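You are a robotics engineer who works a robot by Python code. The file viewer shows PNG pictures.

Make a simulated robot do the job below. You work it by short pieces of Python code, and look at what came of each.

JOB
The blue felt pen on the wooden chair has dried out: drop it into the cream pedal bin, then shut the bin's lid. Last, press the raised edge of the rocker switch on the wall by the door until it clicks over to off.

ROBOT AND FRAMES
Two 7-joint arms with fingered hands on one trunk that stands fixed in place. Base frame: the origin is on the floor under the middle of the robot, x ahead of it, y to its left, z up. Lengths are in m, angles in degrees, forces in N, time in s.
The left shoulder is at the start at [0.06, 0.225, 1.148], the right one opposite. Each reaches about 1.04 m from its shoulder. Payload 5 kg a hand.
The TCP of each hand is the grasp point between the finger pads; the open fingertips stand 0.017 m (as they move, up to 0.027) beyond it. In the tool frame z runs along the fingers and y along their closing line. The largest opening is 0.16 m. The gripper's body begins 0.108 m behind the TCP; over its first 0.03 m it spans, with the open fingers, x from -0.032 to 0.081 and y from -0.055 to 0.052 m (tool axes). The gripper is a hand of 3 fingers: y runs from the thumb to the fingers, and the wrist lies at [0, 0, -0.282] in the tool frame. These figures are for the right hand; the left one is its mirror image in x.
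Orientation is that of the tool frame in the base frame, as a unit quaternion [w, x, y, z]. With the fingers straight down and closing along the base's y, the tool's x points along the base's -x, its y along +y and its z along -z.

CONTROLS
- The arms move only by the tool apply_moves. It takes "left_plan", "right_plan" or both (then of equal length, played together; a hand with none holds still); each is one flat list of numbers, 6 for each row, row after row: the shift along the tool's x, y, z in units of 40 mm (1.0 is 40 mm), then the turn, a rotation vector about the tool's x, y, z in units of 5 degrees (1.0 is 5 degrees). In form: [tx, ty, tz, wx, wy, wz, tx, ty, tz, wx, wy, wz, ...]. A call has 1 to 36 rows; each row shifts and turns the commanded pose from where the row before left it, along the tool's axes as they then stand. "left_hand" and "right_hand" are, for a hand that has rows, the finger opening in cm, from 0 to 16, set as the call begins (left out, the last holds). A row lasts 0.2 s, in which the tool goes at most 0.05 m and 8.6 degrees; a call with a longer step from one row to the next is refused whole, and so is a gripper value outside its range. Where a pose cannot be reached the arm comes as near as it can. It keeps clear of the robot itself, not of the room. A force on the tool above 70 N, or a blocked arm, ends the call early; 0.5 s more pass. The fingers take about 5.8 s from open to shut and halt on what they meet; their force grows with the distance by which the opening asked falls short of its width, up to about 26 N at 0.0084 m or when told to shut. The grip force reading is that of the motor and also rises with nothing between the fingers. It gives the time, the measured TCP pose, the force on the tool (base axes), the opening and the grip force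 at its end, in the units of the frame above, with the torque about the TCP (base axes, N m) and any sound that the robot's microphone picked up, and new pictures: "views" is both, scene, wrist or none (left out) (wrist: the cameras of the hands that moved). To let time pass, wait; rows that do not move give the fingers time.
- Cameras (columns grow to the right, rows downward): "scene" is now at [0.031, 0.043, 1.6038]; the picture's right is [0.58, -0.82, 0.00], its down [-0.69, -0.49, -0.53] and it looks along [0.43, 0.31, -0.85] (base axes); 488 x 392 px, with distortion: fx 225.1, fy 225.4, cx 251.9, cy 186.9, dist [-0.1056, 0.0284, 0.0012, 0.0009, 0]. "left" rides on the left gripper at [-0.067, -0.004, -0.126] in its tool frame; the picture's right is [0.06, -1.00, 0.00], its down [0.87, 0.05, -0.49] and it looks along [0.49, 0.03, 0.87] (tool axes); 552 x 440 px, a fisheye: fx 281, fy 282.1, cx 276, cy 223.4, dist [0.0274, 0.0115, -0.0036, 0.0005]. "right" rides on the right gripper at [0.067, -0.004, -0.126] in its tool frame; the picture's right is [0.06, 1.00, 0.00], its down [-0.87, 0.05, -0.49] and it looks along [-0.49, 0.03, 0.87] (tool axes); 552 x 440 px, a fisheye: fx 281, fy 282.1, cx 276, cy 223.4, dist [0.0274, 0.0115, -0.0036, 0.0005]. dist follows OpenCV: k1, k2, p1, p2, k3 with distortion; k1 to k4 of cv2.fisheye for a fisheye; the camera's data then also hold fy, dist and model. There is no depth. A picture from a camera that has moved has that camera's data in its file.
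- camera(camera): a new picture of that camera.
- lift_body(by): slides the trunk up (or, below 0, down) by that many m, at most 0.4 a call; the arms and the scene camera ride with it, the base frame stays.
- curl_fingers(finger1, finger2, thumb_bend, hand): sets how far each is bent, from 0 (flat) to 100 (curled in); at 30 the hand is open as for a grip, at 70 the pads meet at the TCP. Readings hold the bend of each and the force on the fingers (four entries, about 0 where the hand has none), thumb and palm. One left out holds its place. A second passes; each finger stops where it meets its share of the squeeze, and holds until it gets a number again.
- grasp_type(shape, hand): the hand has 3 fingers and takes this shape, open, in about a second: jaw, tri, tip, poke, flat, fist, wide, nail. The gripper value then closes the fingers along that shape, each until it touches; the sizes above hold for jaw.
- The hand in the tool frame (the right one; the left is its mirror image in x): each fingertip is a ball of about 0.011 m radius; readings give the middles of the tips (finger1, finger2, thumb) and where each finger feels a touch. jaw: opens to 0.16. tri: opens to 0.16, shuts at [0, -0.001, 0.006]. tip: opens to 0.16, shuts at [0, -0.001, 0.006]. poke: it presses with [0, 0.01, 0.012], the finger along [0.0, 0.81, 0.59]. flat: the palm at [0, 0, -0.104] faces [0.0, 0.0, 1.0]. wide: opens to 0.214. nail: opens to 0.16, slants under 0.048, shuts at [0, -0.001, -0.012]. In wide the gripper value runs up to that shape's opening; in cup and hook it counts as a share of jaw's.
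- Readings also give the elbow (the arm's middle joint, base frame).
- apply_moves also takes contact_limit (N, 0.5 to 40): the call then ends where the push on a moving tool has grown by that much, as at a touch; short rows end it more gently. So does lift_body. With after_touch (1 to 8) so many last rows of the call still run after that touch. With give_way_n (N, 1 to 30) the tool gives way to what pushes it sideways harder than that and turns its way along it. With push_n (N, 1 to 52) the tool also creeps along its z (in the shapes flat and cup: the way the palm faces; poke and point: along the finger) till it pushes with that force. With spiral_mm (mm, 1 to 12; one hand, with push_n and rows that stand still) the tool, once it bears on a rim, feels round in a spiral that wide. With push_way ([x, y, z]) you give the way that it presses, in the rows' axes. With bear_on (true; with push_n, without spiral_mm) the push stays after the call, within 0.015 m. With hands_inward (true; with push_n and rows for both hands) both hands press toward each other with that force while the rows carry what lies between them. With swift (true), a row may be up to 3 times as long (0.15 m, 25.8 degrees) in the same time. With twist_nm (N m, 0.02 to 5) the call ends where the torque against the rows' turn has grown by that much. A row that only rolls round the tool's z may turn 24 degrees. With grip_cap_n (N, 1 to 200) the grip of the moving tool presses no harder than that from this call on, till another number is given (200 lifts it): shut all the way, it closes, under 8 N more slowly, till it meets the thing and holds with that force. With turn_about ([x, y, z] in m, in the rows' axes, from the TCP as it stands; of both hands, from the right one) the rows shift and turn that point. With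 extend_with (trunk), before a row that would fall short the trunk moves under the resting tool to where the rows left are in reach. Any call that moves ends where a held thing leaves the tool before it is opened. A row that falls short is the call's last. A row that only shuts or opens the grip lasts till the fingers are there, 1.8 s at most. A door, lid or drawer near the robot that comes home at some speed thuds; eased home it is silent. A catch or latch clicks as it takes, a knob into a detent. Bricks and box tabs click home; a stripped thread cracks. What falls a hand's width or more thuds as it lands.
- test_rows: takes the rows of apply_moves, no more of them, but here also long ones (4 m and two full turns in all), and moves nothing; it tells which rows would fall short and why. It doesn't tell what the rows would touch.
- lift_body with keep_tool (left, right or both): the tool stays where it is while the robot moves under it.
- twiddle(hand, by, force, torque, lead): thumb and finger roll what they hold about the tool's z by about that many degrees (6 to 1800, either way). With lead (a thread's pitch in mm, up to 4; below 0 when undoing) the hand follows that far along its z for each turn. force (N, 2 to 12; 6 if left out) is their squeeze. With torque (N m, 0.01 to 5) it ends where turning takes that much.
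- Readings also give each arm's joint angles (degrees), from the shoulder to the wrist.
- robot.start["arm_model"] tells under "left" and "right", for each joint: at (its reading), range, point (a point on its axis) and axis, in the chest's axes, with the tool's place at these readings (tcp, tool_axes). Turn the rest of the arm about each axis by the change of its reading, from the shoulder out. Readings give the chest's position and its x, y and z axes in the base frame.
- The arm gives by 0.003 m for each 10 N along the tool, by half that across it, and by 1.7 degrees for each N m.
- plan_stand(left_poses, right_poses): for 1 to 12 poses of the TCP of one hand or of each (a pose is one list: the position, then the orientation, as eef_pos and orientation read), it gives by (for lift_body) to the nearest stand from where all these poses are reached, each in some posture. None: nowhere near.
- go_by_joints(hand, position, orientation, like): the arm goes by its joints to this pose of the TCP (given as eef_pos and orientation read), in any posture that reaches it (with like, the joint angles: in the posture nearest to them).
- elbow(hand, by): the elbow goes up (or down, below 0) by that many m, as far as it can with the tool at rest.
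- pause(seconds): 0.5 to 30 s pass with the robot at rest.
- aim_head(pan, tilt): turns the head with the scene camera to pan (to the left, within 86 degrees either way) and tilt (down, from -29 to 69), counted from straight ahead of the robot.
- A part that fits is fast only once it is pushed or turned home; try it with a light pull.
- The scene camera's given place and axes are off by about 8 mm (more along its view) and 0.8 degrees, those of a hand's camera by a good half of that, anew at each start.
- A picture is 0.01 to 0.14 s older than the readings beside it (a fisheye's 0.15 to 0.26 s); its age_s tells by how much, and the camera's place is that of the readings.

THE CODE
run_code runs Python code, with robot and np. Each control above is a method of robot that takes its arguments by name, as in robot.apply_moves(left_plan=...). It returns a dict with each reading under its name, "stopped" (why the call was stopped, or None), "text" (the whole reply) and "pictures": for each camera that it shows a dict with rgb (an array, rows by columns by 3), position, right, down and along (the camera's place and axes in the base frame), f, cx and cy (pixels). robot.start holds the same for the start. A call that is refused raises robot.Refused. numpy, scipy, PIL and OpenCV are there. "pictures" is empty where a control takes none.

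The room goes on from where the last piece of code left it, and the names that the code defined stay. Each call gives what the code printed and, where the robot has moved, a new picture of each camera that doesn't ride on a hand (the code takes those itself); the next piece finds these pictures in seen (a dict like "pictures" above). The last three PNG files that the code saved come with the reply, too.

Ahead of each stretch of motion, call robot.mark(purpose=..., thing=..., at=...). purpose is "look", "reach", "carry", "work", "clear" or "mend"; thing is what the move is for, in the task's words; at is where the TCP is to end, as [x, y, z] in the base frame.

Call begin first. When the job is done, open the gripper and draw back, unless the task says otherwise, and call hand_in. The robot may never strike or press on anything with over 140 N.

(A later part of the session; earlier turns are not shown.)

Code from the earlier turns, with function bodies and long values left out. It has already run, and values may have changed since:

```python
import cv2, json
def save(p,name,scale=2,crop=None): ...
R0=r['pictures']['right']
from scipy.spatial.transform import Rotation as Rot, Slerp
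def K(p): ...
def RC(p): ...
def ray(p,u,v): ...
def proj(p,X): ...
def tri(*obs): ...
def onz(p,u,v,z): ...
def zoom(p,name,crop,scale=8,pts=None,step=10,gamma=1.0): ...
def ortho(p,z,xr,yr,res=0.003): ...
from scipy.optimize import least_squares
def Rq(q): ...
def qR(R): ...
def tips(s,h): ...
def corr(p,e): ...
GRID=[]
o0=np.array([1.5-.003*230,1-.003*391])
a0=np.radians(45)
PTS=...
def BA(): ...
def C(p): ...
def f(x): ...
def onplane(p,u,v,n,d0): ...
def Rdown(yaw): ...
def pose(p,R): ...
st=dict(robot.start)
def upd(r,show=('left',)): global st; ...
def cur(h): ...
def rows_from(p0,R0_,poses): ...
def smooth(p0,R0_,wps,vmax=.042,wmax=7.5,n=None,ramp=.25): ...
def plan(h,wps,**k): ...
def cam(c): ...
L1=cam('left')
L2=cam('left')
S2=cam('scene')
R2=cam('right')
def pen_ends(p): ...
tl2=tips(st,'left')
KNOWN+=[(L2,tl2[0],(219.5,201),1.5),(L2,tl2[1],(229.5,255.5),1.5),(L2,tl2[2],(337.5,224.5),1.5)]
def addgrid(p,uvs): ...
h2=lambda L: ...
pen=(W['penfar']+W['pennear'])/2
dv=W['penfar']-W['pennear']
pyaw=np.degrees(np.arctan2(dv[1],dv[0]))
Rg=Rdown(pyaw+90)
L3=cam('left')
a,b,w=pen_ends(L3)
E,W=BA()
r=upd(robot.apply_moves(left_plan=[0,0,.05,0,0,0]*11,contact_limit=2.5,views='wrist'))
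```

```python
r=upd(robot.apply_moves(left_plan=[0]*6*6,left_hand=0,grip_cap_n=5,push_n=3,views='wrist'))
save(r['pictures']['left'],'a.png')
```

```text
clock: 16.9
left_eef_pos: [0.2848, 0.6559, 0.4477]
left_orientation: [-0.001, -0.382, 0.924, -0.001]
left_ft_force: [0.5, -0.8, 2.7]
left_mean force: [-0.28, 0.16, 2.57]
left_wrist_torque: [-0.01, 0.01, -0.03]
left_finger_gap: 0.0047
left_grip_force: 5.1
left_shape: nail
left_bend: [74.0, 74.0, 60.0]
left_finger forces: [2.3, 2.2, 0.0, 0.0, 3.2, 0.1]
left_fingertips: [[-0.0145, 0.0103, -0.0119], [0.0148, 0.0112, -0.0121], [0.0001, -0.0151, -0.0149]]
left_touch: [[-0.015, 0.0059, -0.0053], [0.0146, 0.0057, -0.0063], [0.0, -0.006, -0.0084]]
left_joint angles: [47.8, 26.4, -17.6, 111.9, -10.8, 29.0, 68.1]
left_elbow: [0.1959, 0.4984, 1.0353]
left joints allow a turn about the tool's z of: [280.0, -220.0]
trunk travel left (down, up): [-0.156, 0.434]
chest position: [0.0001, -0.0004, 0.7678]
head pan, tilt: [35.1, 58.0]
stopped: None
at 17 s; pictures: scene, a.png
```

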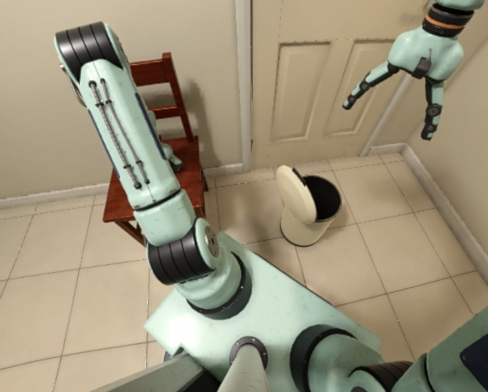

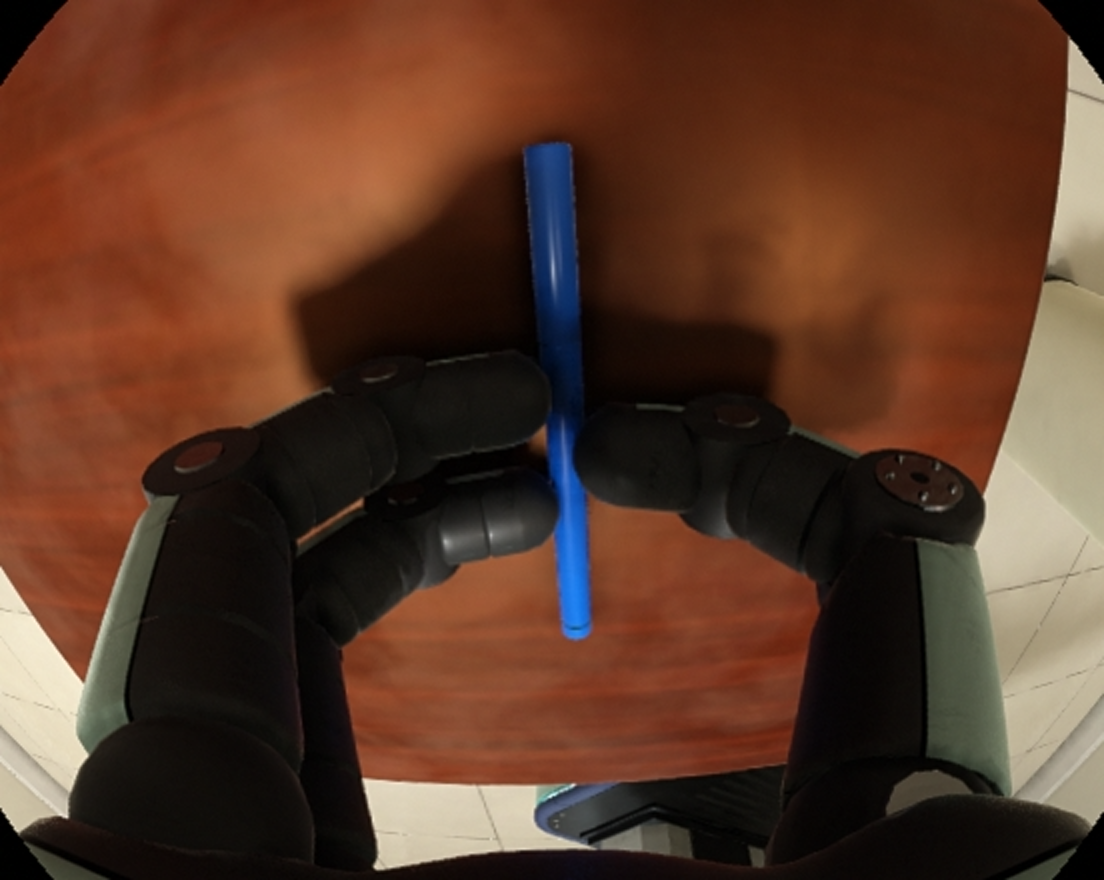

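```python
robot.mark(purpose='carry',thing='blue felt pen',at=[0.62,0.085,.30])
r=upd(robot.apply_moves(left_plan=[0,0,-.2,0,0,0]*5,views='wrist'))
L4=cam('left');save(L4,'a.png');zoom(L4,'b.png',(220,150,350,300),7,gamma=.55)
```

```text
clock: 18.1
left_eef_pos: [0.2848, 0.6568, 0.4872]
left_orientation: [0.001, -0.382, 0.924, -0.001]
left_ft_force: [0.9, 0.0, -1.4]
left_wrist_torque: [0.02, -0.01, 0.04]
left_finger_gap: 0.0023
left_grip_force: 4.8
left_shape: nail
left_bend: [74.0, 74.0, 60.0]
left_finger forces: [1.9, 2.1, 0.1, 0.0, 3.7, 0.0]
left_fingertips: [[-0.0147, 0.0096, -0.0115], [0.0146, 0.0096, -0.0122], [-0.0002, -0.015, -0.0129]]
left_touch: [[-0.0155, 0.0014, -0.0038], [0.0159, 0.0035, -0.004], [0.0002, -0.0053, -0.0036]]
left_joint angles: [45.2, 21.8, -19.2, 112.2, -13.2, 34.1, 67.7]
left_elbow: [0.18, 0.4799, 1.0593]
left joints allow a turn about the tool's z of: [270.0, -230.0]
trunk travel left (down, up): [-0.156, 0.434]
chest position: [0.0001, -0.0004, 0.7678]
head pan, tilt: [35.1, 58.0]
stopped: None
at 18 s; pictures: scene, a.png, b.png
```

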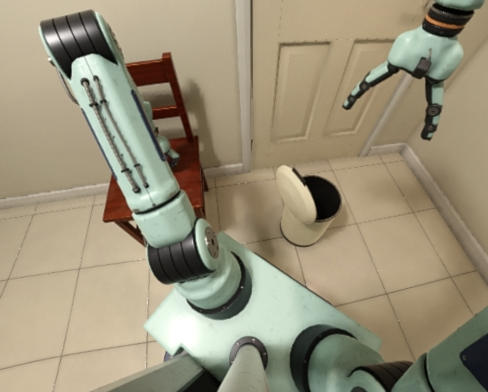

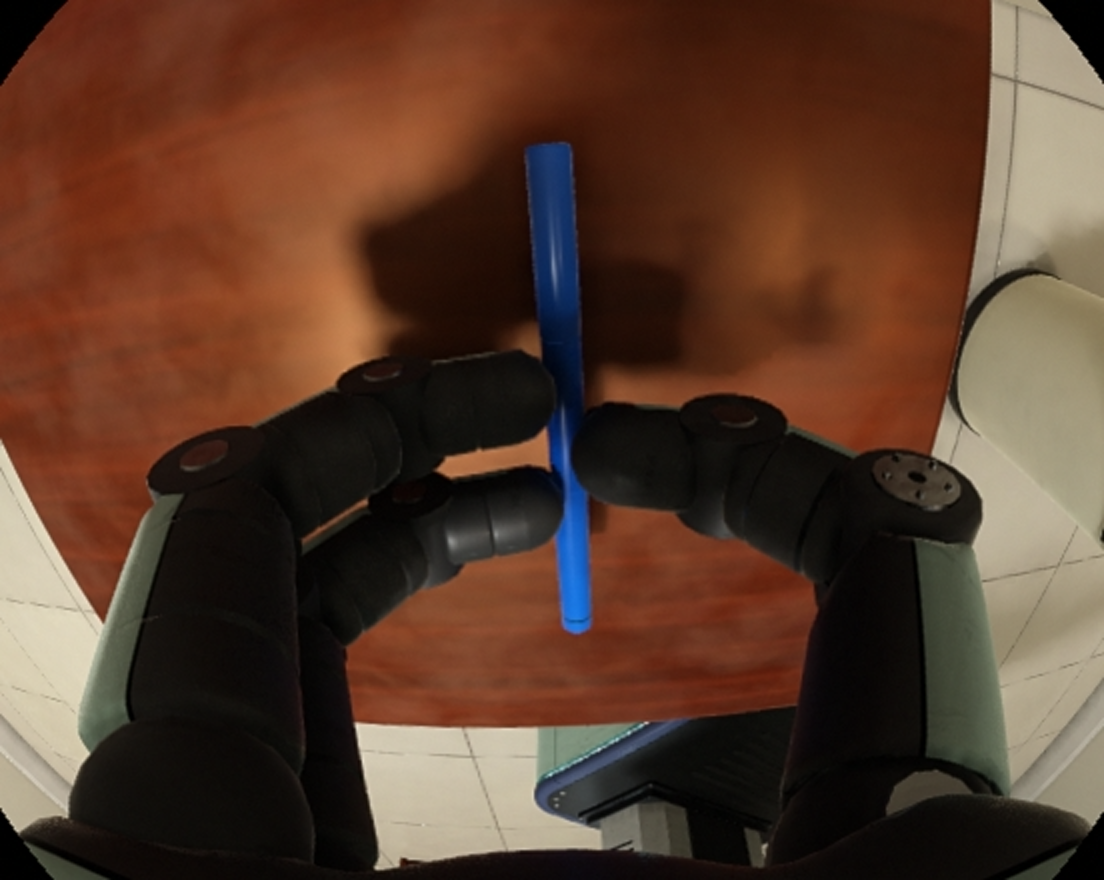

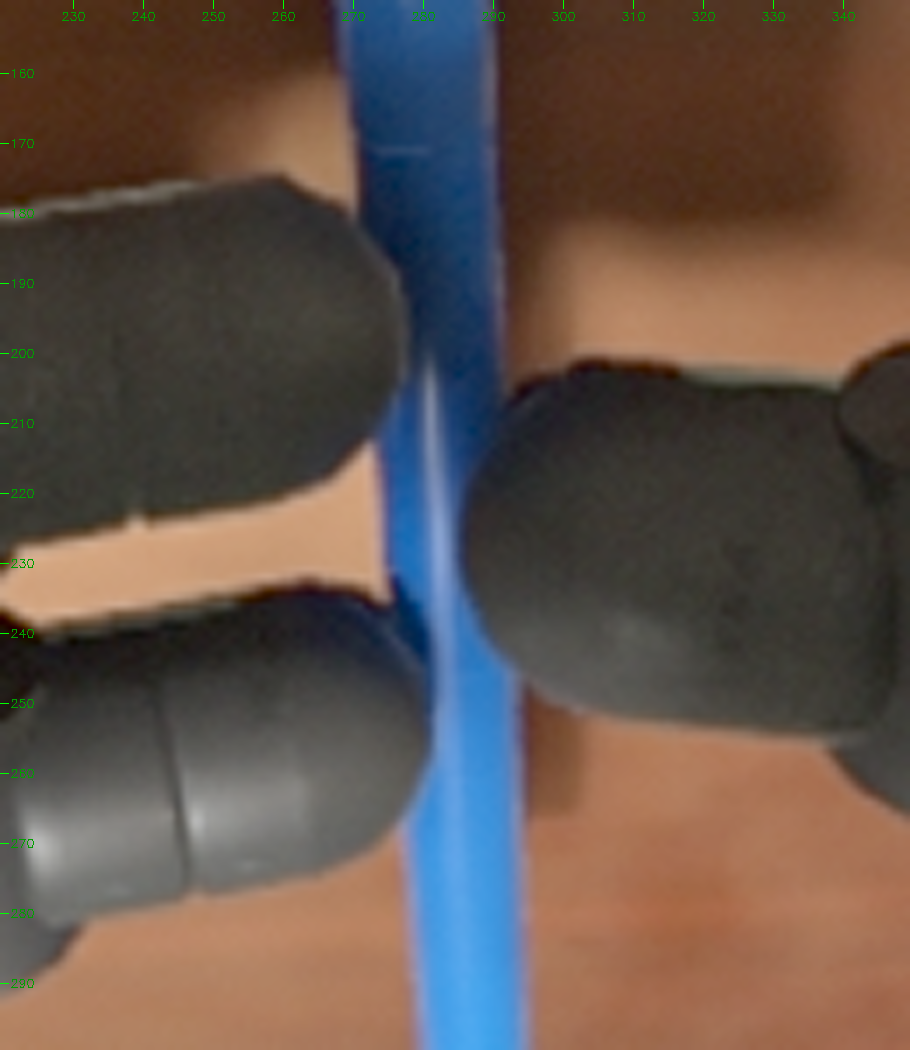

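```python
r=upd(robot.pause(seconds=1.0))
L5=cam('left')
def ends2(p):
    im=p['rgb'].astype(int);m=((im[...,2]-im[...,0])>25)&(im[...,2]-im[...,1]>15)
    P=np.argwhere(m[:,230:330]);return P[:,0].min(),P[:,0].max(),P.mean(0),len(P)
print(ends2(L4),ends2(L5))
AM=robot.start['arm_model']
def fk(h,q,chest=None):
    m=AM[h];chest=np.array(st['chest position']) if chest is None else chest
    R=np.eye(3);t=np.zeros(3);pts=[]
    for i in range(7):
        p=np.array(m['point'][i]);pts.append(R@p+t+chest)
        Ri=Rot.from_rotvec(np.array(m['axis'][i])/np.linalg.norm(m['axis'][i])*np.radians(q[i]-m['at'][i])).as_matrix()
        t=t+R@(p-Ri@p);R=R@Ri
    return R@np.array(m['tcp'])+t+chest,R@np.array(m['tool_axes']).T,np.array(pts)
print(fk('left',st['left_joint angles']))
```

```text
clock: 19.1
left_eef_pos: [0.2848, 0.6569, 0.4869]
left_orientation: [0.0, -0.382, 0.924, -0.001]
left_ft_force: [0.2, -0.2, -0.2]
left_mean force: [-0.24, 0.04, -0.02]
left_wrist_torque: [-0.01, 0.01, 0.01]
left_finger_gap: 0.0023
left_grip_force: 5.0
left_shape: nail
left_bend: [74.0, 74.0, 60.0]
left_finger forces: [2.0, 2.0, 0.0, 0.1, 3.7, 0.1]
left_fingertips: [[-0.0147, 0.0096, -0.0115], [0.0146, 0.0096, -0.0122], [-0.0002, -0.015, -0.0129]]
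left_touch: [[-0.0147, 0.0023, -0.0034], [0.0162, 0.0032, -0.004], [0.0005, -0.0052, -0.004]]
left_joint angles: [45.2, 21.8, -19.2, 112.2, -13.2, 34.2, 67.7]
left_elbow: [0.1794, 0.4803, 1.057]
trunk travel left (down, up): [-0.156, 0.434]
chest position: [0.0002, -0.0003, 0.7678]
head pan, tilt: [35.1, 58.0]
stopped: None
(np.int64(72), np.int64(404), array([200.9742,  52.3755]), 4423) (np.int64(72), np.int64(402), array([200.7569,  52.4274]), 4413)
(array([0.2861, 0.6555, 0.4871]), array([[-0.7078, -0.7064, -0.0003],
       [-0.7064,  0.7078, -0.0026],
       [ 0.002 , -0.0016, -1.    ]]), array([[0.0602, 0.1659, 0.6075],
       [0.0602, 0.2244, 0.7679],
       [0.0917, 0.2926, 0.8621],
       [0.1802, 0.4783, 1.0578],
       [0.2243, 0.5559, 0.9782],
       [0.2861, 0.6563, 0.7688],
       [0.2861, 0.6561, 0.6988]]))
at 19 s; pictures: scene
```

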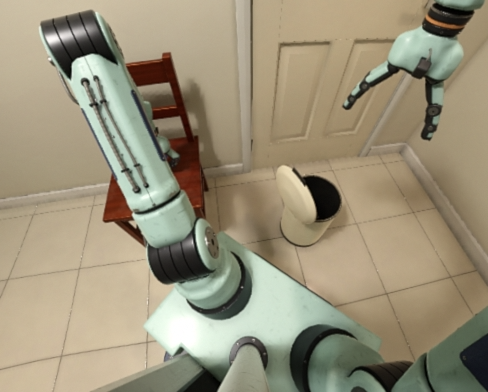

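```python
cr2,cl1,cs2=C(R2),C(L1),C(S2)
zp=lambda crop,sc,L:[(crop[0]+u/sc-.5,crop[1]+v/sc-.5) for u,v in L]
rimobs=[(cr2,zp((250,45),7,[(57,640),(745,630),(400,971),(140,868),(650,862),(95,480),(300,312),(715,490)])),
(cl1,zp((400,95),7,[(630,196),(796,400),(403,370),(490,255),(750,255),(760,555),(700,650)])),
(cs2,zp((270,155),11,[(480,227),(792,520),(550,742),(700,335),(715,680)]))]
def f(x): return np.concatenate([[np.linalg.norm(onz(p,u,v,x[2])[:2]-x[:2])-x[3] for u,v in pts] for p,pts in rimobs])
res=least_squares(f,[.6,.09,.33,.12]);print(res.x,np.abs(res.fun).max());BIN=res.x
# underside circle of the lid
lidobs=[(cr2,zp((250,45),7,[(322,135),(400,222),(480,290),(700,432),(850,527),(1000,598),(1065,608),(1075,590),(1000,502),(700,282),(550,195),(400,124)])),
(cs2,zp((270,155),11,[(150,108),(230,140),(430,370),(490,510),(517,640),(500,725)])),
(cl1,zp((400,95),7,[(450,356),(530,388),(610,480),(675,610),(695,720),(675,985)]))]
def lidframe(yaw,th):
    f_=np.array([np.cos(yaw),np.sin(yaw),0]);a_=np.array([-np.sin(yaw),np.cos(yaw),0]);u_=np.array([0,0,1.])
    return f_*np.cos(th)+u_*np.sin(th),a_,-f_*np.sin(th)+u_*np.cos(th)
ph=np.linspace(0,2*np.pi,1500)
def g_(x):
    r_,a_,n_=lidframe(x[3],x[4]);P=x[:3]+x[5]*(np.outer(np.cos(ph),r_)+np.outer(np.sin(ph),a_));out=[]
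    for p,pts in lidobs:
        uv=proj(p,P).astype(np.float32)
        out+=[cv2.pointPolygonTest(uv.reshape(-1,1,2),(float(u),float(v)),True) for u,v in pts]
    return np.array(out)
res=least_squares(g_,[.495,.145,.47,np.radians(-26),np.radians(93),.125],diff_step=1e-3,loss='soft_l1');LID=res.x
print(LID[:3],np.degrees(LID[3:5]),LID[5],res.fun)
r_,a_,n_=lidframe(*LID[3:5])
for k in ('lipL','lipR'): print(k,[(W[k]-LID[:3])@v for v in (r_,a_,n_)])
fdir=lidframe(LID[3],0)[0];d=LID[:3]-BIN[:3];print('lid centre rel bin',d@fdir,d@a_,d[2])
P=LID[:3]+LID[5]*(np.outer(np.cos(ph[::30]),r_)+np.outer(np.sin(ph[::30]),a_))
Q=BIN[:3]+BIN[3]*np.stack([np.cos(ph[::30]),np.sin(ph[::30]),0*ph[::30]],1);PQ=np.vstack([P,Q])
zoom(R2,'b.png',(250,45,415,190),6,gamma=.8,pts=proj(cr2,PQ))
zoom(L1,'c.png',(400,95,530,245),6,gamma=.8,pts=proj(cl1,PQ))
zoom(S2,'d.png',(270,155,350,250),9,gamma=.8,pts=proj(cs2,PQ))
```

```text
[0.612  0.0865 0.3419 0.1246] 0.004151295172985306
[0.4951 0.144  0.4726] [-26.4287  94.4804] 0.12489547402786315 [ 0.3209  0.4736 -0.4474 -0.0694 -0.7546 -0.1559  0.558  -0.2342  0.3358
  0.7692  0.077  -1.436  -1.2254 -0.4887 -0.9067 -0.4944 -0.0507  0.5075
 -0.5911  0.4209  0.5222  0.2763  1.6394 -0.4687]
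lipL [np.float64(0.14334247930507668), np.float64(0.032237917801135677), np.float64(0.004730421067643421)]
lipR [np.float64(0.14367649437803376), np.float64(-0.032830572427135475), np.float64(0.004505327689558715)]
lid centre rel bin -0.13027631271558648 -0.0005023055139396739 0.1307220722662747
at 19 s; pictures: b.png, c.png, d.png
```

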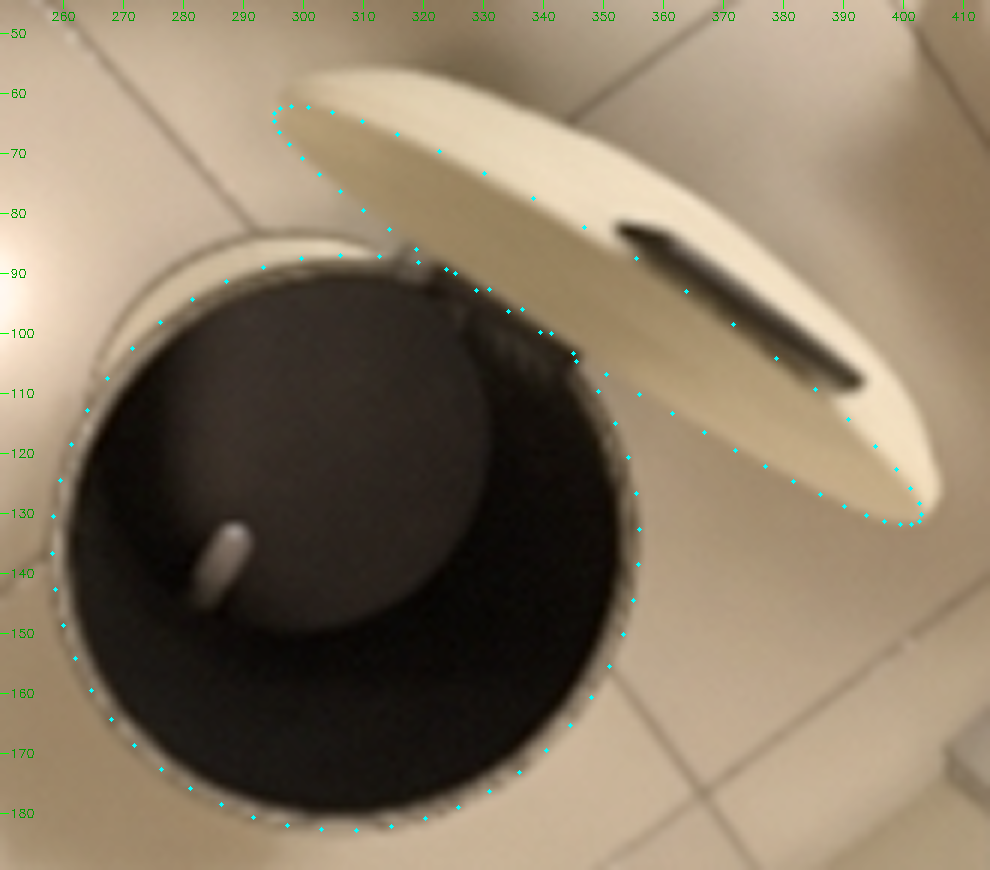

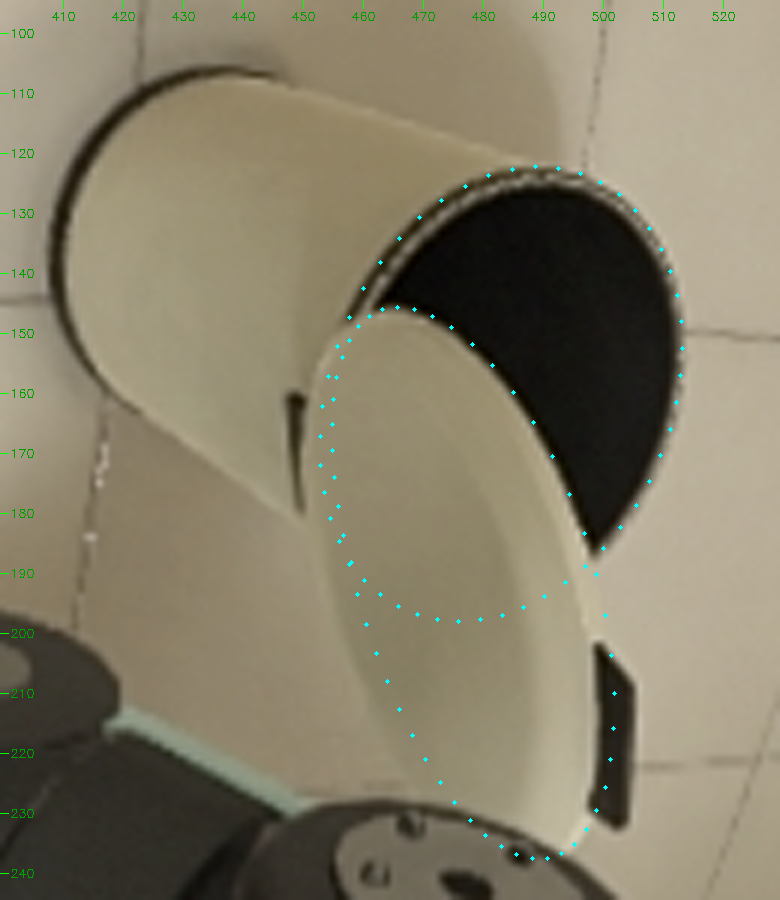

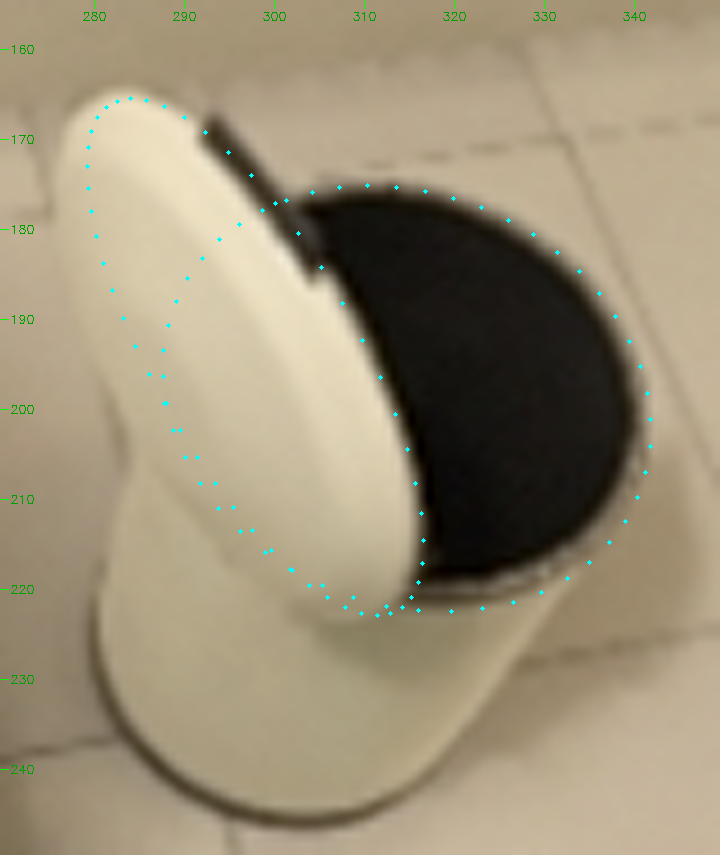

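```python
def hinge():
    yaw,th=LID[3:5];f_,a_,u_=lidframe(yaw,0)
    Ro=np.stack(lidframe(yaw,th),1)@np.stack([f_,a_,u_],1).T
    c0=BIN[:3]+[0,0,.001]
    # LID = H + Ro (c0-H)
    x=np.linalg.lstsq((np.eye(3)-Ro)@np.stack([f_,u_],1),LID[:3]-c0,rcond=None)[0]
    return c0+x[0]*f_+x[1]*u_,-x
H,off=hinge();print(H,off)
def lidpose(th,r,lat,n,beta=10,gam=10):
    r_,a_,n_=lidframe(LID[3],np.radians(th));b,g=np.radians([beta,gam])
    z0=a_*np.cos(b)-r_*np.sin(b);z=z0*np.cos(g)-n_*np.sin(g);y=n_*np.cos(g)+z0*np.sin(g)
    return H+(off[0]+r)*r_+(off[1]+n)*n_+lat*a_,np.stack([np.cross(y,z),y,z],1)
th0=np.degrees(LID[4])
pg,Rl=lidpose(th0,.13,-.015,.004,25,0)
pre=pg-.16*Rl[:,2]
print(pg,pre,pre-.282*Rl[:,2])
seq=[(pre,Rl),(pg,Rl)]+[lidpose(t,.135,-.015,.004,12+13*t/th0,12*(1-t/th0)) for t in (80,65,50,35,20,10,0,-3)]+[lidpose(-3,.14,-.10,.004,12,12)]
print(robot.test_rows(right_plan=rows_from(*cur('right'),seq))['text'])
def ik(h,q,p,R):
    q=np.array(q,float)
    for it in range(60):
        p0,R0_,_=fk(h,q);e=np.r_[p-p0,.3*Rot.from_matrix(R@R0_.T).as_rotvec()]
        if np.linalg.norm(e)<1e-4:break
        J=np.zeros((6,7))
        for i in range(7):
            d=q.copy();d[i]+=.1;p1,R1,_=fk(h,d);J[:,i]=np.r_[p1-p0,.3*Rot.from_matrix(R1@R0_.T).as_rotvec()]/np.radians(.1)
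        q+=np.clip(np.degrees(J.T@np.linalg.solve(J@J.T+1e-4*np.eye(6),e)),-10,10)
        rg=np.array(AM[h]['range']);q=np.clip(q,rg[:,0]+1,rg[:,1]-1)
    return q,np.linalg.norm(e)
byaw=np.degrees(LID[3])
drop=BIN[:3]+fdir*.015
lw=[([.36,.56,.52],Rdown(125)),([.56,.41,.50],Rdown(100)),([.675,.26,.46],Rdown(78)),([drop[0]+.012,drop[1]+.01,.40],Rdown(byaw+90))]
LP=smooth(*cur('left'),lw,vmax=.035);n=len(LP)
RP=smooth(*cur('right'),[([.49,-.07,.82],Slerp([0,1],Rot.from_matrix([cur('right')[1],Rl]))(.45).as_matrix()),(pre+[.02,-.05,0],Rl)],n=n-5);RP+= [RP[-1]]*5
ql,qr=st['left_joint angles'],st['right_joint angles']
def chain(h,q):
    p,R,pts=fk(h,q);nodes=[pts[1],pts[3],pts[5],p]
    return np.vstack([np.linspace(a,b,12) for a,b in zip(nodes,nodes[1:])]),pts[3]
lidpts=np.vstack([P,W['lipL'],W['lipR']])
for i in range(n):
    ql,el=ik('left',ql,*LP[i]);qr,er=ik('right',qr,*RP[i]);a,ela=chain('left',ql);b,elb=chain('right',qr)
    print(i,LP[i][0].round(2),ela.round(2),RP[i][0].round(2),elb.round(2),'arms %.2f lid %.2f'%(np.linalg.norm(a[:,None]-b,axis=2).min(),np.linalg.norm(a[:,None]-lidpts,axis=2).min()),qr.round(0),round(el,3),round(er,3))
for p_,R_ in seq:
    qr,er=ik('right',qr,p_,R_);print(qr.round(0),round(er,3),chain('right',qr)[1].round(2))
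print(robot.test_rows(left_plan=rows_from(*cur('left'),LP),right_plan=rows_from(*cur('right'),RP))['text'])
```

```text
[0.4999 0.1422 0.3475] [ 0.1251 -0.0046]
[0.476  0.1373 0.6019] [0.4067 0.0098 0.6693] [ 0.2846 -0.2149  0.7881]
right hand would fall short: row 1, 2 (row 1: joint 4 at its end (1 is at the shoulder); short by 0.07 m and 23.0 degrees; another posture of the arm reaches the last pose; with extend_with the robot looks for a place from which the rows are in reach)
right fingertips at the last pose, as now bent (base frame): [[0.689, -0.038, 0.421], [0.718, -0.046, 0.419], [0.685, -0.076, 0.242]]
0 [0.29 0.65 0.49] [0.18 0.48 1.06] [0.53 0.   0.9 ] [ 0.25 -0.21  1.12] arms 0.45 lid 0.45 [-34.  29.   6.  70. -56. 113. -88.] 0.0 0.0
1 [0.3  0.64 0.49] [0.18 0.47 1.07] [ 0.53 -0.    0.9 ] [ 0.24 -0.23  1.13] arms 0.45 lid 0.45 [-33.  27.   7.  75. -54. 108. -86.] 0.0 0.0
2 [0.31 0.62 0.5 ] [0.18 0.46 1.07] [ 0.52 -0.01  0.89] [ 0.22 -0.25  1.14] arms 0.45 lid 0.43 [-31.  23.   8.  81. -51. 100. -85.] 0.0 0.0
3 [0.33 0.59 0.51] [0.19 0.44 1.08] [ 0.52 -0.02  0.88] [ 0.2  -0.27  1.14] arms 0.45 lid 0.40 [-28.  18.   9.  89. -47.  91. -84.] 0.0 0.0
4 [0.36 0.56 0.52] [0.19 0.43 1.09] [ 0.51 -0.04  0.87] [ 0.18 -0.29  1.15] arms 0.45 lid 0.36 [-26.  14.  10.  96. -44.  82. -85.] 0.0 0.0
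5 [0.38 0.54 0.52] [0.2  0.42 1.09] [ 0.51 -0.05  0.86] [ 0.15 -0.31  1.15] arms 0.45 lid 0.33 [-23.  10.  11. 102. -40.  73. -86.] 0.0 0.0
6 [0.41 0.52 0.52] [0.21 0.42 1.09] [ 0.5  -0.06  0.85] [ 0.13 -0.33  1.15] arms 0.45 lid 0.30 [-21.   6.  11. 109. -36.  64. -89.] 0.0 0.0
7 [0.44 0.5  0.52] [0.23 0.41 1.08] [ 0.5  -0.06  0.83] [ 0.11 -0.34  1.15] arms 0.45 lid 0.27 [-19.   3.  10. 115. -31.  56. -93.] 0.0 0.0
8 [0.46 0.48 0.52] [0.25 0.4  1.08] [ 0.49 -0.07  0.82] [ 0.09 -0.35  1.15] arms 0.45 lid 0.24 [-17.  -0.   9. 120. -26.  47. -98.] 0.0 0.0
9 [0.49 0.46 0.51] [0.27 0.4  1.07] [ 0.48 -0.07  0.81] [ 0.08 -0.35  1.15] arms 0.45 lid 0.21 [ -16.   -2.    8.  126.  -19.   39. -104.] 0.0 0.0
10 [0.52 0.44 0.51] [0.29 0.39 1.06] [ 0.48 -0.07  0.79] [ 0.07 -0.36  1.15] arms 0.45 lid 0.19 [ -16.   -4.    5.  131.  -10.   31. -114.] 0.0 0.0
11 [0.55 0.42 0.5 ] [0.31 0.38 1.04] [ 0.47 -0.07  0.78] [ 0.06 -0.36  1.15] arms 0.45 lid 0.16 [ -17.   -5.    0.  135.    3.   23. -129.] 0.0 0.0
12 [0.57 0.4  0.5 ] [0.33 0.37 1.03] [ 0.47 -0.07  0.76] [ 0.07 -0.37  1.15] arms 0.45 lid 0.15 [ -26.   -5.  -11.  140.   24.   18. -153.] 0.0 0.0
13 [0.6  0.38 0.49] [0.34 0.36 1.02] [ 0.46 -0.07  0.75] [ 0.08 -0.4   1.13] arms 0.45 lid 0.13 [ -75.   -8.  -61.  144.   38.   11. -171.] 0.0 0.0
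14 [0.62 0.35 0.48] [0.36 0.35 1.01] [ 0.45 -0.06  0.73] [ 0.11 -0.46  1.09] arms 0.44 lid 0.12 [ -97.  -17.  -82.  146.   35.    1. -171.] 0.0 0.017
15 [0.65 0.32 0.48] [0.38 0.34 0.99] [ 0.44 -0.06  0.71] [ 0.14 -0.5   1.05] arms 0.42 lid 0.12 [-103.  -26.  -89.  146.   29.   -6. -171.] 0.0 0.054
16 [0.66 0.3  0.47] [0.39 0.32 0.98] [ 0.44 -0.05  0.7 ] [ 0.16 -0.53  1.01] arms 0.40 lid 0.12 [-105.  -34.  -94.  146.   21.  -10. -171.] 0.0 0.082
17 [0.67 0.26 0.46] [0.4  0.3  0.97] [ 0.43 -0.05  0.68] [ 0.17 -0.55  0.98] arms 0.38 lid 0.12 [-106.  -39.  -98.  146.   14.  -13. -171.] 0.0 0.097
18 [0.68 0.23 0.45] [0.41 0.29 0.96] [ 0.43 -0.04  0.67] [ 0.18 -0.56  0.95] arms 0.35 lid 0.13 [-107.  -42. -101.  146.    8.  -14. -171.] 0.0 0.103
19 [0.67 0.2  0.44] [0.42 0.27 0.95] [ 0.43 -0.04  0.67] [ 0.18 -0.57  0.94] arms 0.33 lid 0.13 [-107.  -44. -103.  146.    6.  -14. -171.] 0.0 0.105
20 [0.67 0.17 0.43] [0.42 0.25 0.95] [ 0.43 -0.04  0.67] [ 0.18 -0.57  0.94] arms 0.29 lid 0.14 [-107.  -44. -103.  146.    6.  -14. -171.] 0.0 0.105
21 [0.66 0.14 0.42] [0.42 0.23 0.95] [ 0.43 -0.04  0.67] [ 0.18 -0.57  0.94] arms 0.26 lid 0.15 [-107.  -44. -103.  146.    6.  -14. -171.] 0.0 0.105
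22 [0.65 0.11 0.41] [0.42 0.22 0.94] [ 0.43 -0.04  0.67] [ 0.18 -0.57  0.94] arms 0.24 lid 0.15 [-107.  -44. -103.  146.    6.  -14. -171.] 0.0 0.105
23 [0.64 0.1  0.4 ] [0.42 0.21 0.94] [ 0.43 -0.04  0.67] [ 0.18 -0.57  0.94] arms 0.22 lid 0.15 [-107.  -44. -103.  146.    6.  -14. -171.] 0.0 0.105
24 [0.64 0.09 0.4 ] [0.42 0.2  0.94] [ 0.43 -0.04  0.67] [ 0.18 -0.57  0.94] arms 0.21 lid 0.15 [-107.  -44. -103.  146.    6.  -14. -171.] 0.0 0.105
[-118.  -44. -105.  146.   13.  -28. -165.] 0.157 [ 0.23 -0.54  0.95]
[-128.  -74. -120.  145.   28.  -54. -171.] 0.194 [ 0.33 -0.53  0.76]
[-128.  -69. -121.  134.   21.  -27. -171.] 0.141 [ 0.32 -0.53  0.79]
[-128.  -71. -123.  121.   18.   -7. -171.] 0.114 [ 0.32 -0.53  0.78]
[-128.  -76. -125.  108.    0.    8. -153.] 0.105 [ 0.33 -0.53  0.74]
[-128.  -83. -122.   94.  -19.   22. -135.] 0.103 [ 0.33 -0.51  0.69]
[-128.  -83. -128.   82.   -5.   32. -142.] 0.165 [ 0.33 -0.51  0.69]
[-128.  -83. -132.   76.    1.   39. -143.] 0.211 [ 0.33 -0.51  0.69]
[-128.  -83. -137.   70.    5.   44. -141.] 0.257 [ 0.33 -0.51  0.68]
[-128.  -83. -138.   69.    6.   45. -140.] 0.27 [ 0.33 -0.51  0.68]
[-128.  -83. -142.   68.    6.   55. -146.] 0.186 [ 0.33 -0.52  0.68]
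right hand would fall short: row 16, 17, 18, 19, 20 (row 16: joint 4 at its end (1 is at the shoulder); short by 0.02 m and 5.0 degrees; the last pose is in reach with the trunk moved by -0.15 m; with extend_with the robot looks for a place from which the rows are in reach)
left fingertips at the last pose, as now bent (base frame): [[0.654, 0.091, 0.411], [0.627, 0.104, 0.411], [0.63, 0.076, 0.412]]
right fingertips at the last pose, as now bent (base frame): [[0.348, -0.001, 0.646], [0.352, 0.012, 0.673], [0.512, -0.077, 0.675]]
at 19 s; pictures: scene
```

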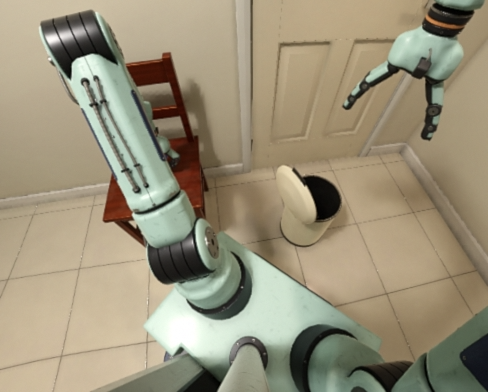

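```python
def lp(t,r=.133,lat=-.015,n=.004):
    s_=np.clip(t/th0,0,1)
    p,_=lidpose(t,r,lat,n)
    _,R=lidpose(t-12*s_,r,lat,n,12+8*s_,12*(1-s_)-10*s_)
    return p,R
pg,Rl=lp(th0,.13)
wait=np.array([.53,-.13,.73])
Rmid=Slerp([0,1],Rot.from_matrix([cur('right')[1],Rl]))
RP=smooth(*cur('right'),[([.55,-.08,.84],Rmid(.55).as_matrix()),(wait,Rmid(.95).as_matrix())],n=n-5);RP+= [RP[-1]]*5
qr=st['right_joint angles']
seq=RP[1:20:2]+[(pg-.09*Rl[:,2]+[0,0,.02],Rl),(pg,Rl)]+[lp(t) for t in (80,65,50,35,20,10,0,-3)]+[lp(-3,.14,-.1)]
for p_,R_ in seq:
    qr,er=ik('right',qr,p_,R_);print(p_.round(2),qr.round(0),round(er,3),chain('right',qr)[1].round(2))
print(robot.test_rows(right_plan=rows_from(*cur('right'),seq))['text'])
```

```text
[0.53 0.   0.9 ] [-32.  28.   7.  72. -54. 109. -88.] 0.0 [ 0.25 -0.23  1.13]
[ 0.54 -0.02  0.89] [-27.  22.  10.  81. -47.  95. -88.] 0.0 [ 0.22 -0.27  1.14]
[ 0.54 -0.03  0.88] [-20.  15.  12.  91. -37.  80. -92.] 0.0 [ 0.19 -0.3   1.14]
[ 0.55 -0.05  0.87] [ -12.   10.   14.  100.  -26.   65. -102.] 0.0 [ 0.16 -0.33  1.14]
[ 0.55 -0.07  0.85] [  -4.    6.   15.  107.  -10.   54. -119.] 0.0 [ 0.14 -0.35  1.14]
[ 0.55 -0.09  0.83] [   6.    5.   16.  114.    9.   47. -145.] 0.0 [ 0.13 -0.36  1.14]
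[ 0.55 -0.1   0.8 ] [  30.    7.   33.  119.   26.   45. -171.] 0.007 [ 0.14 -0.38  1.13]
[ 0.54 -0.11  0.77] [  68.   26.   74.  122.   12.   37. -171.] 0.0 [ 0.16 -0.5   1.05]
[ 0.53 -0.13  0.74] [  73.   42.   78.  123.   -2.   36. -171.] 0.0 [ 0.17 -0.56  0.96]
[ 0.53 -0.13  0.73] [  75.   48.   80.  122.   -9.   37. -171.] 0.0 [ 0.18 -0.58  0.92]
[0.46 0.05 0.65] [  52.   61.   64.  140.   -2.   -6. -163.] 0.0 [ 0.31 -0.53  0.85]
[0.48 0.14 0.6 ] [  37.   70.   56.  133.   -0.  -17. -163.] 0.0 [ 0.39 -0.46  0.8 ]
[0.53 0.11 0.6 ] [  43.   74.   59.  124.   -2.   -3. -161.] 0.0 [ 0.37 -0.48  0.77]
[0.59 0.08 0.58] [  45.   78.   59.  113.   -1.    9. -160.] 0.0 [ 0.36 -0.49  0.74]
[0.64 0.05 0.54] [  45.   82.   57.  102.    1.   19. -158.] 0.0 [ 0.37 -0.48  0.71]
[0.68 0.03 0.5 ] [  43.   87.   54.   90.    3.   29. -155.] 0.0 [ 0.37 -0.46  0.68]
[0.71 0.02 0.44] [  40.   91.   49.   77.    5.   38. -151.] 0.0 [ 0.39 -0.44  0.66]
[0.72 0.02 0.39] [  38.   95.   46.   68.    5.   44. -147.] 0.0 [ 0.39 -0.41  0.64]
[0.72 0.01 0.35] [  35.   99.   42.   58.    5.   51. -143.] 0.0 [ 0.4  -0.38  0.61]
[0.72 0.01 0.33] [  34.  101.   41.   54.    5.   55. -142.] 0.0 [ 0.4  -0.37  0.6 ]
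[ 0.69 -0.07  0.33] [  42.   96.   40.   61.    3.   58. -145.] 0.0 [ 0.37 -0.43  0.61]
every row is in reach
right fingertips at the last pose, as now bent (base frame): [[0.689, -0.038, 0.421], [0.718, -0.045, 0.419], [0.685, -0.076, 0.242]]
at 19 s; pictures: scene
```

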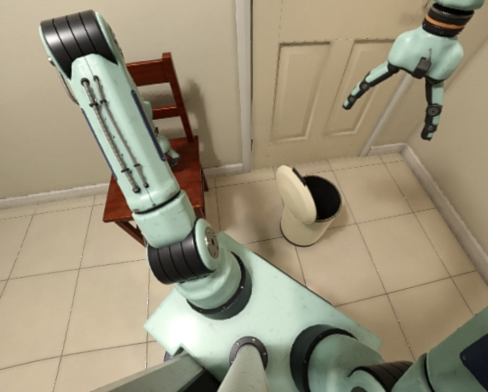

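```python
FL=np.diag([-1.,-1,1])
def lpf(t,r=.133,lat=-.01,n=.004):
    s_=np.clip(t/th0,0,1)
    p,_=lidpose(t,r,lat,n)
    _,R=lidpose(t-10*s_,r,lat,n,12+18*s_,12*(1-s_)-12*s_)
    return p,R@FL
pg,Rl=lpf(th0,.13)
wait=np.array([.53,-.13,.73])
Rmid=Slerp([0,1],Rot.from_matrix([cur('right')[1],Rl]))
print(np.degrees(Rot.from_matrix(cur('right')[1].T@Rl).magnitude()))
RP=smooth(*cur('right'),[([.55,-.08,.84],Rmid(.5).as_matrix()),(wait,Rmid(.9).as_matrix())],n=n-5);RP+= [RP[-1]]*5
qr=st['right_joint angles']
seq=RP[1:20:2]+[(pg-.09*Rl[:,2]+[0,0,.02],Rl),(pg,Rl)]+[lpf(t) for t in (80,65,50,35)]+[lpf(t,.153) for t in (20,10,0,-3)]+[lpf(-3,.16,-.1)]
for p_,R_ in seq:
    qr,er=ik('right',qr,p_,R_);print(p_.round(2),qr.round(0),round(er,3),chain('right',qr)[1].round(2))
print(robot.test_rows(right_plan=rows_from(*cur('right'),seq))['text'])
```

```text
123.2049120631405
[0.53 0.   0.9 ] [-32.  31.   5.  67. -54. 116. -87.] 0.0 [ 0.26 -0.21  1.12]
[ 0.54 -0.02  0.89] [-28.  30.   4.  68. -48. 116. -82.] 0.0 [ 0.27 -0.23  1.11]
[ 0.54 -0.04  0.88] [-23.  29.   4.  69. -40. 113. -76.] 0.0 [ 0.27 -0.25  1.11]
[ 0.55 -0.06  0.87] [-17.  28.   2.  73. -31. 109. -69.] 0.0 [ 0.27 -0.28  1.11]
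[ 0.55 -0.07  0.85] [-12.  26.   1.  78. -21. 104. -63.] 0.0 [ 0.27 -0.3   1.11]
[ 0.55 -0.09  0.83] [ -8.  24.  -1.  85. -11.  97. -57.] 0.0 [ 0.26 -0.32  1.11]
[ 0.54 -0.1   0.8 ] [ -3.  22.  -3.  93.  -0.  90. -53.] 0.0 [ 0.25 -0.34  1.11]
[ 0.54 -0.11  0.77] [  1.  21.  -5. 101.  11.  83. -51.] 0.0 [ 0.24 -0.35  1.1 ]
[ 0.53 -0.13  0.74] [  4.  21.  -7. 108.  20.  77. -51.] 0.0 [ 0.24 -0.37  1.1 ]
[ 0.53 -0.13  0.73] [  6.  21.  -7. 111.  25.  75. -52.] 0.0 [ 0.24 -0.37  1.1 ]
[0.46 0.06 0.66] [ -3.  28.   6. 135.  79.  42. -67.] 0.0 [ 0.28 -0.33  1.09]
[0.48 0.14 0.6 ] [ -8.  43.   9. 129. 100.  39. -84.] 0.0 [ 0.36 -0.27  1.04]
[0.54 0.11 0.6 ] [  3.  47.  12. 120.  81.  43. -63.] 0.0 [ 0.38 -0.32  1.  ]
[0.59 0.08 0.58] [  6.  53.   9. 109.  69.  52. -48.] 0.0 [ 0.4  -0.33  0.96]
[0.64 0.06 0.54] [  9.  61.   6.  98.  63.  60. -35.] 0.0 [ 0.43 -0.33  0.9 ]
[0.69 0.04 0.5 ] [ 10.  69.   3.  86.  60.  67. -23.] 0.0 [ 0.44 -0.32  0.84]
[0.73 0.02 0.44] [10. 79. -2. 70. 57. 74. -8.] 0.0 [ 0.46 -0.31  0.78]
[0.74 0.01 0.4 ] [11. 86. -4. 61. 57. 77.  1.] 0.0 [ 0.46 -0.29  0.73]
[0.74 0.01 0.35] [11. 94. -6. 51. 57. 79. 11.] 0.0 [ 0.45 -0.28  0.68]
[0.74 0.01 0.33] [12. 97. -7. 46. 56. 81. 15.] 0.0 [ 0.44 -0.27  0.66]
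[ 0.71 -0.07  0.33] [18. 91. -9. 55. 50. 87.  8.] 0.0 [ 0.44 -0.33  0.68]
every row is in reach
right fingertips at the last pose, as now bent (base frame): [[0.718, -0.085, 0.242], [0.689, -0.078, 0.244], [0.721, -0.052, 0.421]]
at 19 s; pictures: scene
```

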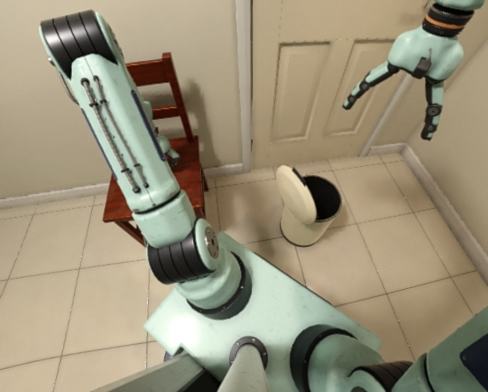

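```python
drop=BIN[:3]+fdir*.012;drop[2]=.315
lw=[([.36,.56,.52],Rdown(125)),([.56,.41,.505],Rdown(100)),([.675,.26,.47],Rdown(78)),([.642,.11,.405],Rdown(byaw+92)),(drop,Rdown(byaw+90))]
LP=smooth(*cur('left'),lw,vmax=.034);n=len(LP)
RP=smooth(*cur('right'),[([.55,-.08,.84],Rmid(.5).as_matrix()),(wait,Rmid(.9).as_matrix())],n=n-6);RP+= [RP[-1]]*6
ql,qr=st['left_joint angles'],st['right_joint angles']
for i in range(n):
    ql,el=ik('left',ql,*LP[i]);qr,er=ik('right',qr,*RP[i]);a,ela=chain('left',ql);b,elb=chain('right',qr)
    pp=LP[i][0]+np.outer(np.linspace(-.068,.068,9),LP[i][1][:,0])
    print(i,LP[i][0].round(3),'arms %.2f lid %.2f pen-rim %.3f pen-lid %.3f'%tuple(np.linalg.norm(u[:,None]-v,axis=2).min() for u,v in((a,b),(a,lidpts),(pp,Q),(pp,lidpts))),ql.round(0))
lrows,rrows=rows_from(*cur('left'),LP),rows_from(*cur('right'),RP)
print(robot.test_rows(left_plan=lrows,right_plan=rrows)['text'])
```

```text
0 [0.289 0.65  0.489] arms 0.45 lid 0.45 pen-rim 0.533 pen-lid 0.464 [ 44.  21. -19. 113. -14.  34.  68.]
1 [0.299 0.637 0.495] arms 0.45 lid 0.45 pen-rim 0.520 pen-lid 0.450 [ 42.  20. -20. 114. -15.  34.  70.]
2 [0.313 0.617 0.502] arms 0.45 lid 0.43 pen-rim 0.501 pen-lid 0.428 [ 38.  19. -20. 116. -17.  34.  73.]
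3 [0.333 0.591 0.511] arms 0.45 lid 0.40 pen-rim 0.477 pen-lid 0.398 [ 33.  18. -21. 118. -20.  34.  77.]
4 [0.354 0.566 0.518] arms 0.45 lid 0.37 pen-rim 0.452 pen-lid 0.367 [ 28.  18. -21. 119. -23.  35.  80.]
5 [0.378 0.543 0.523] arms 0.45 lid 0.34 pen-rim 0.426 pen-lid 0.336 [ 24.  18. -21. 119. -25.  36.  83.]
6 [0.403 0.521 0.525] arms 0.45 lid 0.30 pen-rim 0.401 pen-lid 0.304 [ 21.  19. -20. 118. -27.  37.  85.]
7 [0.43  0.5   0.525] arms 0.45 lid 0.27 pen-rim 0.374 pen-lid 0.274 [ 18.  21. -19. 117. -28.  38.  86.]
8 [0.458 0.481 0.522] arms 0.45 lid 0.24 pen-rim 0.349 pen-lid 0.245 [ 15.  24. -18. 115. -29.  39.  87.]
9 [0.485 0.462 0.519] arms 0.45 lid 0.22 pen-rim 0.324 pen-lid 0.217 [ 13.  26. -16. 112. -29.  40.  86.]
10 [0.513 0.443 0.514] arms 0.45 lid 0.19 pen-rim 0.300 pen-lid 0.191 [ 12.  29. -15. 109. -30.  42.  86.]
11 [0.541 0.424 0.509] arms 0.45 lid 0.17 pen-rim 0.276 pen-lid 0.167 [ 10.  32. -14. 105. -30.  43.  85.]
12 [0.568 0.404 0.503] arms 0.45 lid 0.15 pen-rim 0.254 pen-lid 0.145 [  9.  35. -12. 102. -31.  45.  83.]
13 [0.594 0.383 0.498] arms 0.45 lid 0.14 pen-rim 0.233 pen-lid 0.124 [  7.  39. -11.  98. -32.  47.  82.]
14 [0.618 0.361 0.492] arms 0.45 lid 0.13 pen-rim 0.212 pen-lid 0.104 [  6.  42. -10.  94. -32.  49.  80.]
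15 [0.641 0.336 0.487] arms 0.44 lid 0.12 pen-rim 0.192 pen-lid 0.086 [  5.  45.  -9.  90. -33.  51.  78.]
16 [0.659 0.308 0.48 ] arms 0.43 lid 0.12 pen-rim 0.172 pen-lid 0.073 [  3.  48.  -8.  86. -34.  52.  77.]
17 [0.671 0.278 0.474] arms 0.41 lid 0.12 pen-rim 0.151 pen-lid 0.064 [  1.  51.  -7.  84. -35.  53.  76.]
18 [0.676 0.245 0.467] arms 0.39 lid 0.13 pen-rim 0.133 pen-lid 0.059 [ -1.  53.  -6.  83. -36.  53.  76.]
19 [0.674 0.212 0.459] arms 0.36 lid 0.13 pen-rim 0.118 pen-lid 0.063 [ -4.  54.  -5.  84. -36.  52.  76.]
20 [0.668 0.18  0.45 ] arms 0.34 lid 0.14 pen-rim 0.108 pen-lid 0.072 [ -6.  55.  -5.  85. -37.  51.  78.]
21 [0.659 0.15  0.438] arms 0.31 lid 0.14 pen-rim 0.096 pen-lid 0.084 [ -8.  57.  -5.  86. -37.  48.  80.]
22 [0.648 0.124 0.42 ] arms 0.28 lid 0.15 pen-rim 0.082 pen-lid 0.089 [-10.  59.  -5.  87. -37.  46.  83.]
23 [0.639 0.103 0.395] arms 0.26 lid 0.14 pen-rim 0.064 pen-lid 0.081 [-11.  62.  -5.  88. -37.  43.  85.]
24 [0.631 0.091 0.364] arms 0.25 lid 0.14 pen-rim 0.046 pen-lid 0.069 [-12.  65.  -5.  88. -37.  39.  88.]
25 [0.627 0.086 0.34 ] arms 0.25 lid 0.13 pen-rim 0.043 pen-lid 0.067 [-12.  68.  -6.  87. -37.  37.  89.]
26 [0.624 0.083 0.323] arms 0.25 lid 0.13 pen-rim 0.048 pen-lid 0.070 [-12.  70.  -6.  87. -37.  35.  90.]
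27 [0.623 0.081 0.315] arms 0.25 lid 0.12 pen-rim 0.052 pen-lid 0.073 [-12.  71.  -6.  86. -38.  35.  90.]
every row is in reach
left fingertips at the last pose, as now bent (base frame): [[0.639, 0.083, 0.325], [0.612, 0.096, 0.326], [0.615, 0.068, 0.327]]
right fingertips at the last pose, as now bent (base frame): [[0.622, -0.126, 0.731], [0.618, -0.142, 0.706], [0.44, -0.116, 0.736]]
at 19 s; pictures: scene
```

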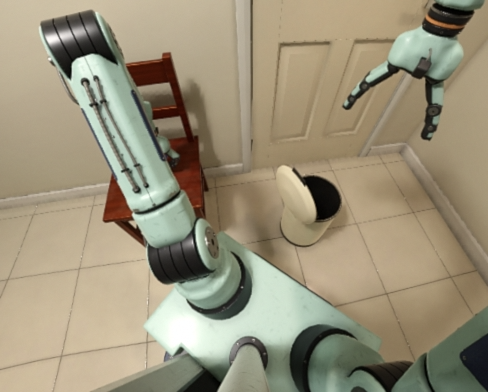

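```python
robot.mark(purpose='carry',thing='blue felt pen',at=[float(v) for v in drop])
r=upd(robot.apply_moves(left_plan=lrows,right_plan=rrows,right_hand=4.5),('left','right'))
L6=cam('left');R6=cam('right');S6=cam('scene');save(L6,'a.png');save(R6,'b.png')
```

```text
clock: 25.2
left_eef_pos: [0.6209, 0.0823, 0.3113]
left_orientation: [-0.001, 0.231, 0.973, -0.001]
left_ft_force: [-0.5, 0.6, -0.8]
left_wrist_torque: [0.02, 0.0, 0.01]
left_finger_gap: 0.0023
left_grip_force: 5.3
left_shape: nail
left_bend: [74.0, 74.0, 60.0]
left_finger forces: [1.7, 2.0, 0.0, 0.0, 3.7, 0.1]
left_fingertips: [[-0.0147, 0.0096, -0.0115], [0.0146, 0.0096, -0.0122], [-0.0002, -0.015, -0.0129]]
left_touch: [[-0.0156, 0.0032, -0.0038], [0.0152, 0.0029, -0.0038], [0.0008, -0.0052, -0.0045]]
left_joint angles: [-12.2, 70.7, -6.7, 86.5, -36.9, 34.1, 89.7]
left_elbow: [0.4442, 0.1846, 0.8835]
right_eef_pos: [0.5318, -0.1313, 0.7309]
right_orientation: [-0.351, 0.666, 0.568, 0.333]
right_ft_force: [0.3, 0.5, 0.2]
right_wrist_torque: [0.0, 0.02, -0.01]
right_finger_gap: 0.0446
right_grip_force: 0.1
right_shape: jaw
right_bend: [59.0, 59.0, 59.0]
right_finger forces: [0.1, 0.0, 0.0, 0.1, 0.0, 0.0]
right_fingertips: [[0.0149, 0.0326, 0.0055], [-0.0152, 0.0334, 0.0066], [-0.0001, -0.0358, 0.0048]]
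right_joint angles: [5.1, 21.0, -8.4, 110.9, 24.7, 75.8, -52.6]
right_elbow: [0.2393, -0.3682, 1.1005]
left joints allow a turn about the tool's z of: [280.0, -160.0]
right joints allow a turn about the tool's z of: [300.0, -200.0]
trunk travel left (down, up): [-0.156, 0.434]
chest position: [-0.0005, 0.001, 0.7668]
head pan, tilt: [35.1, 58.0]
stopped: None
at 25 s; pictures: scene, a.png, b.png
```

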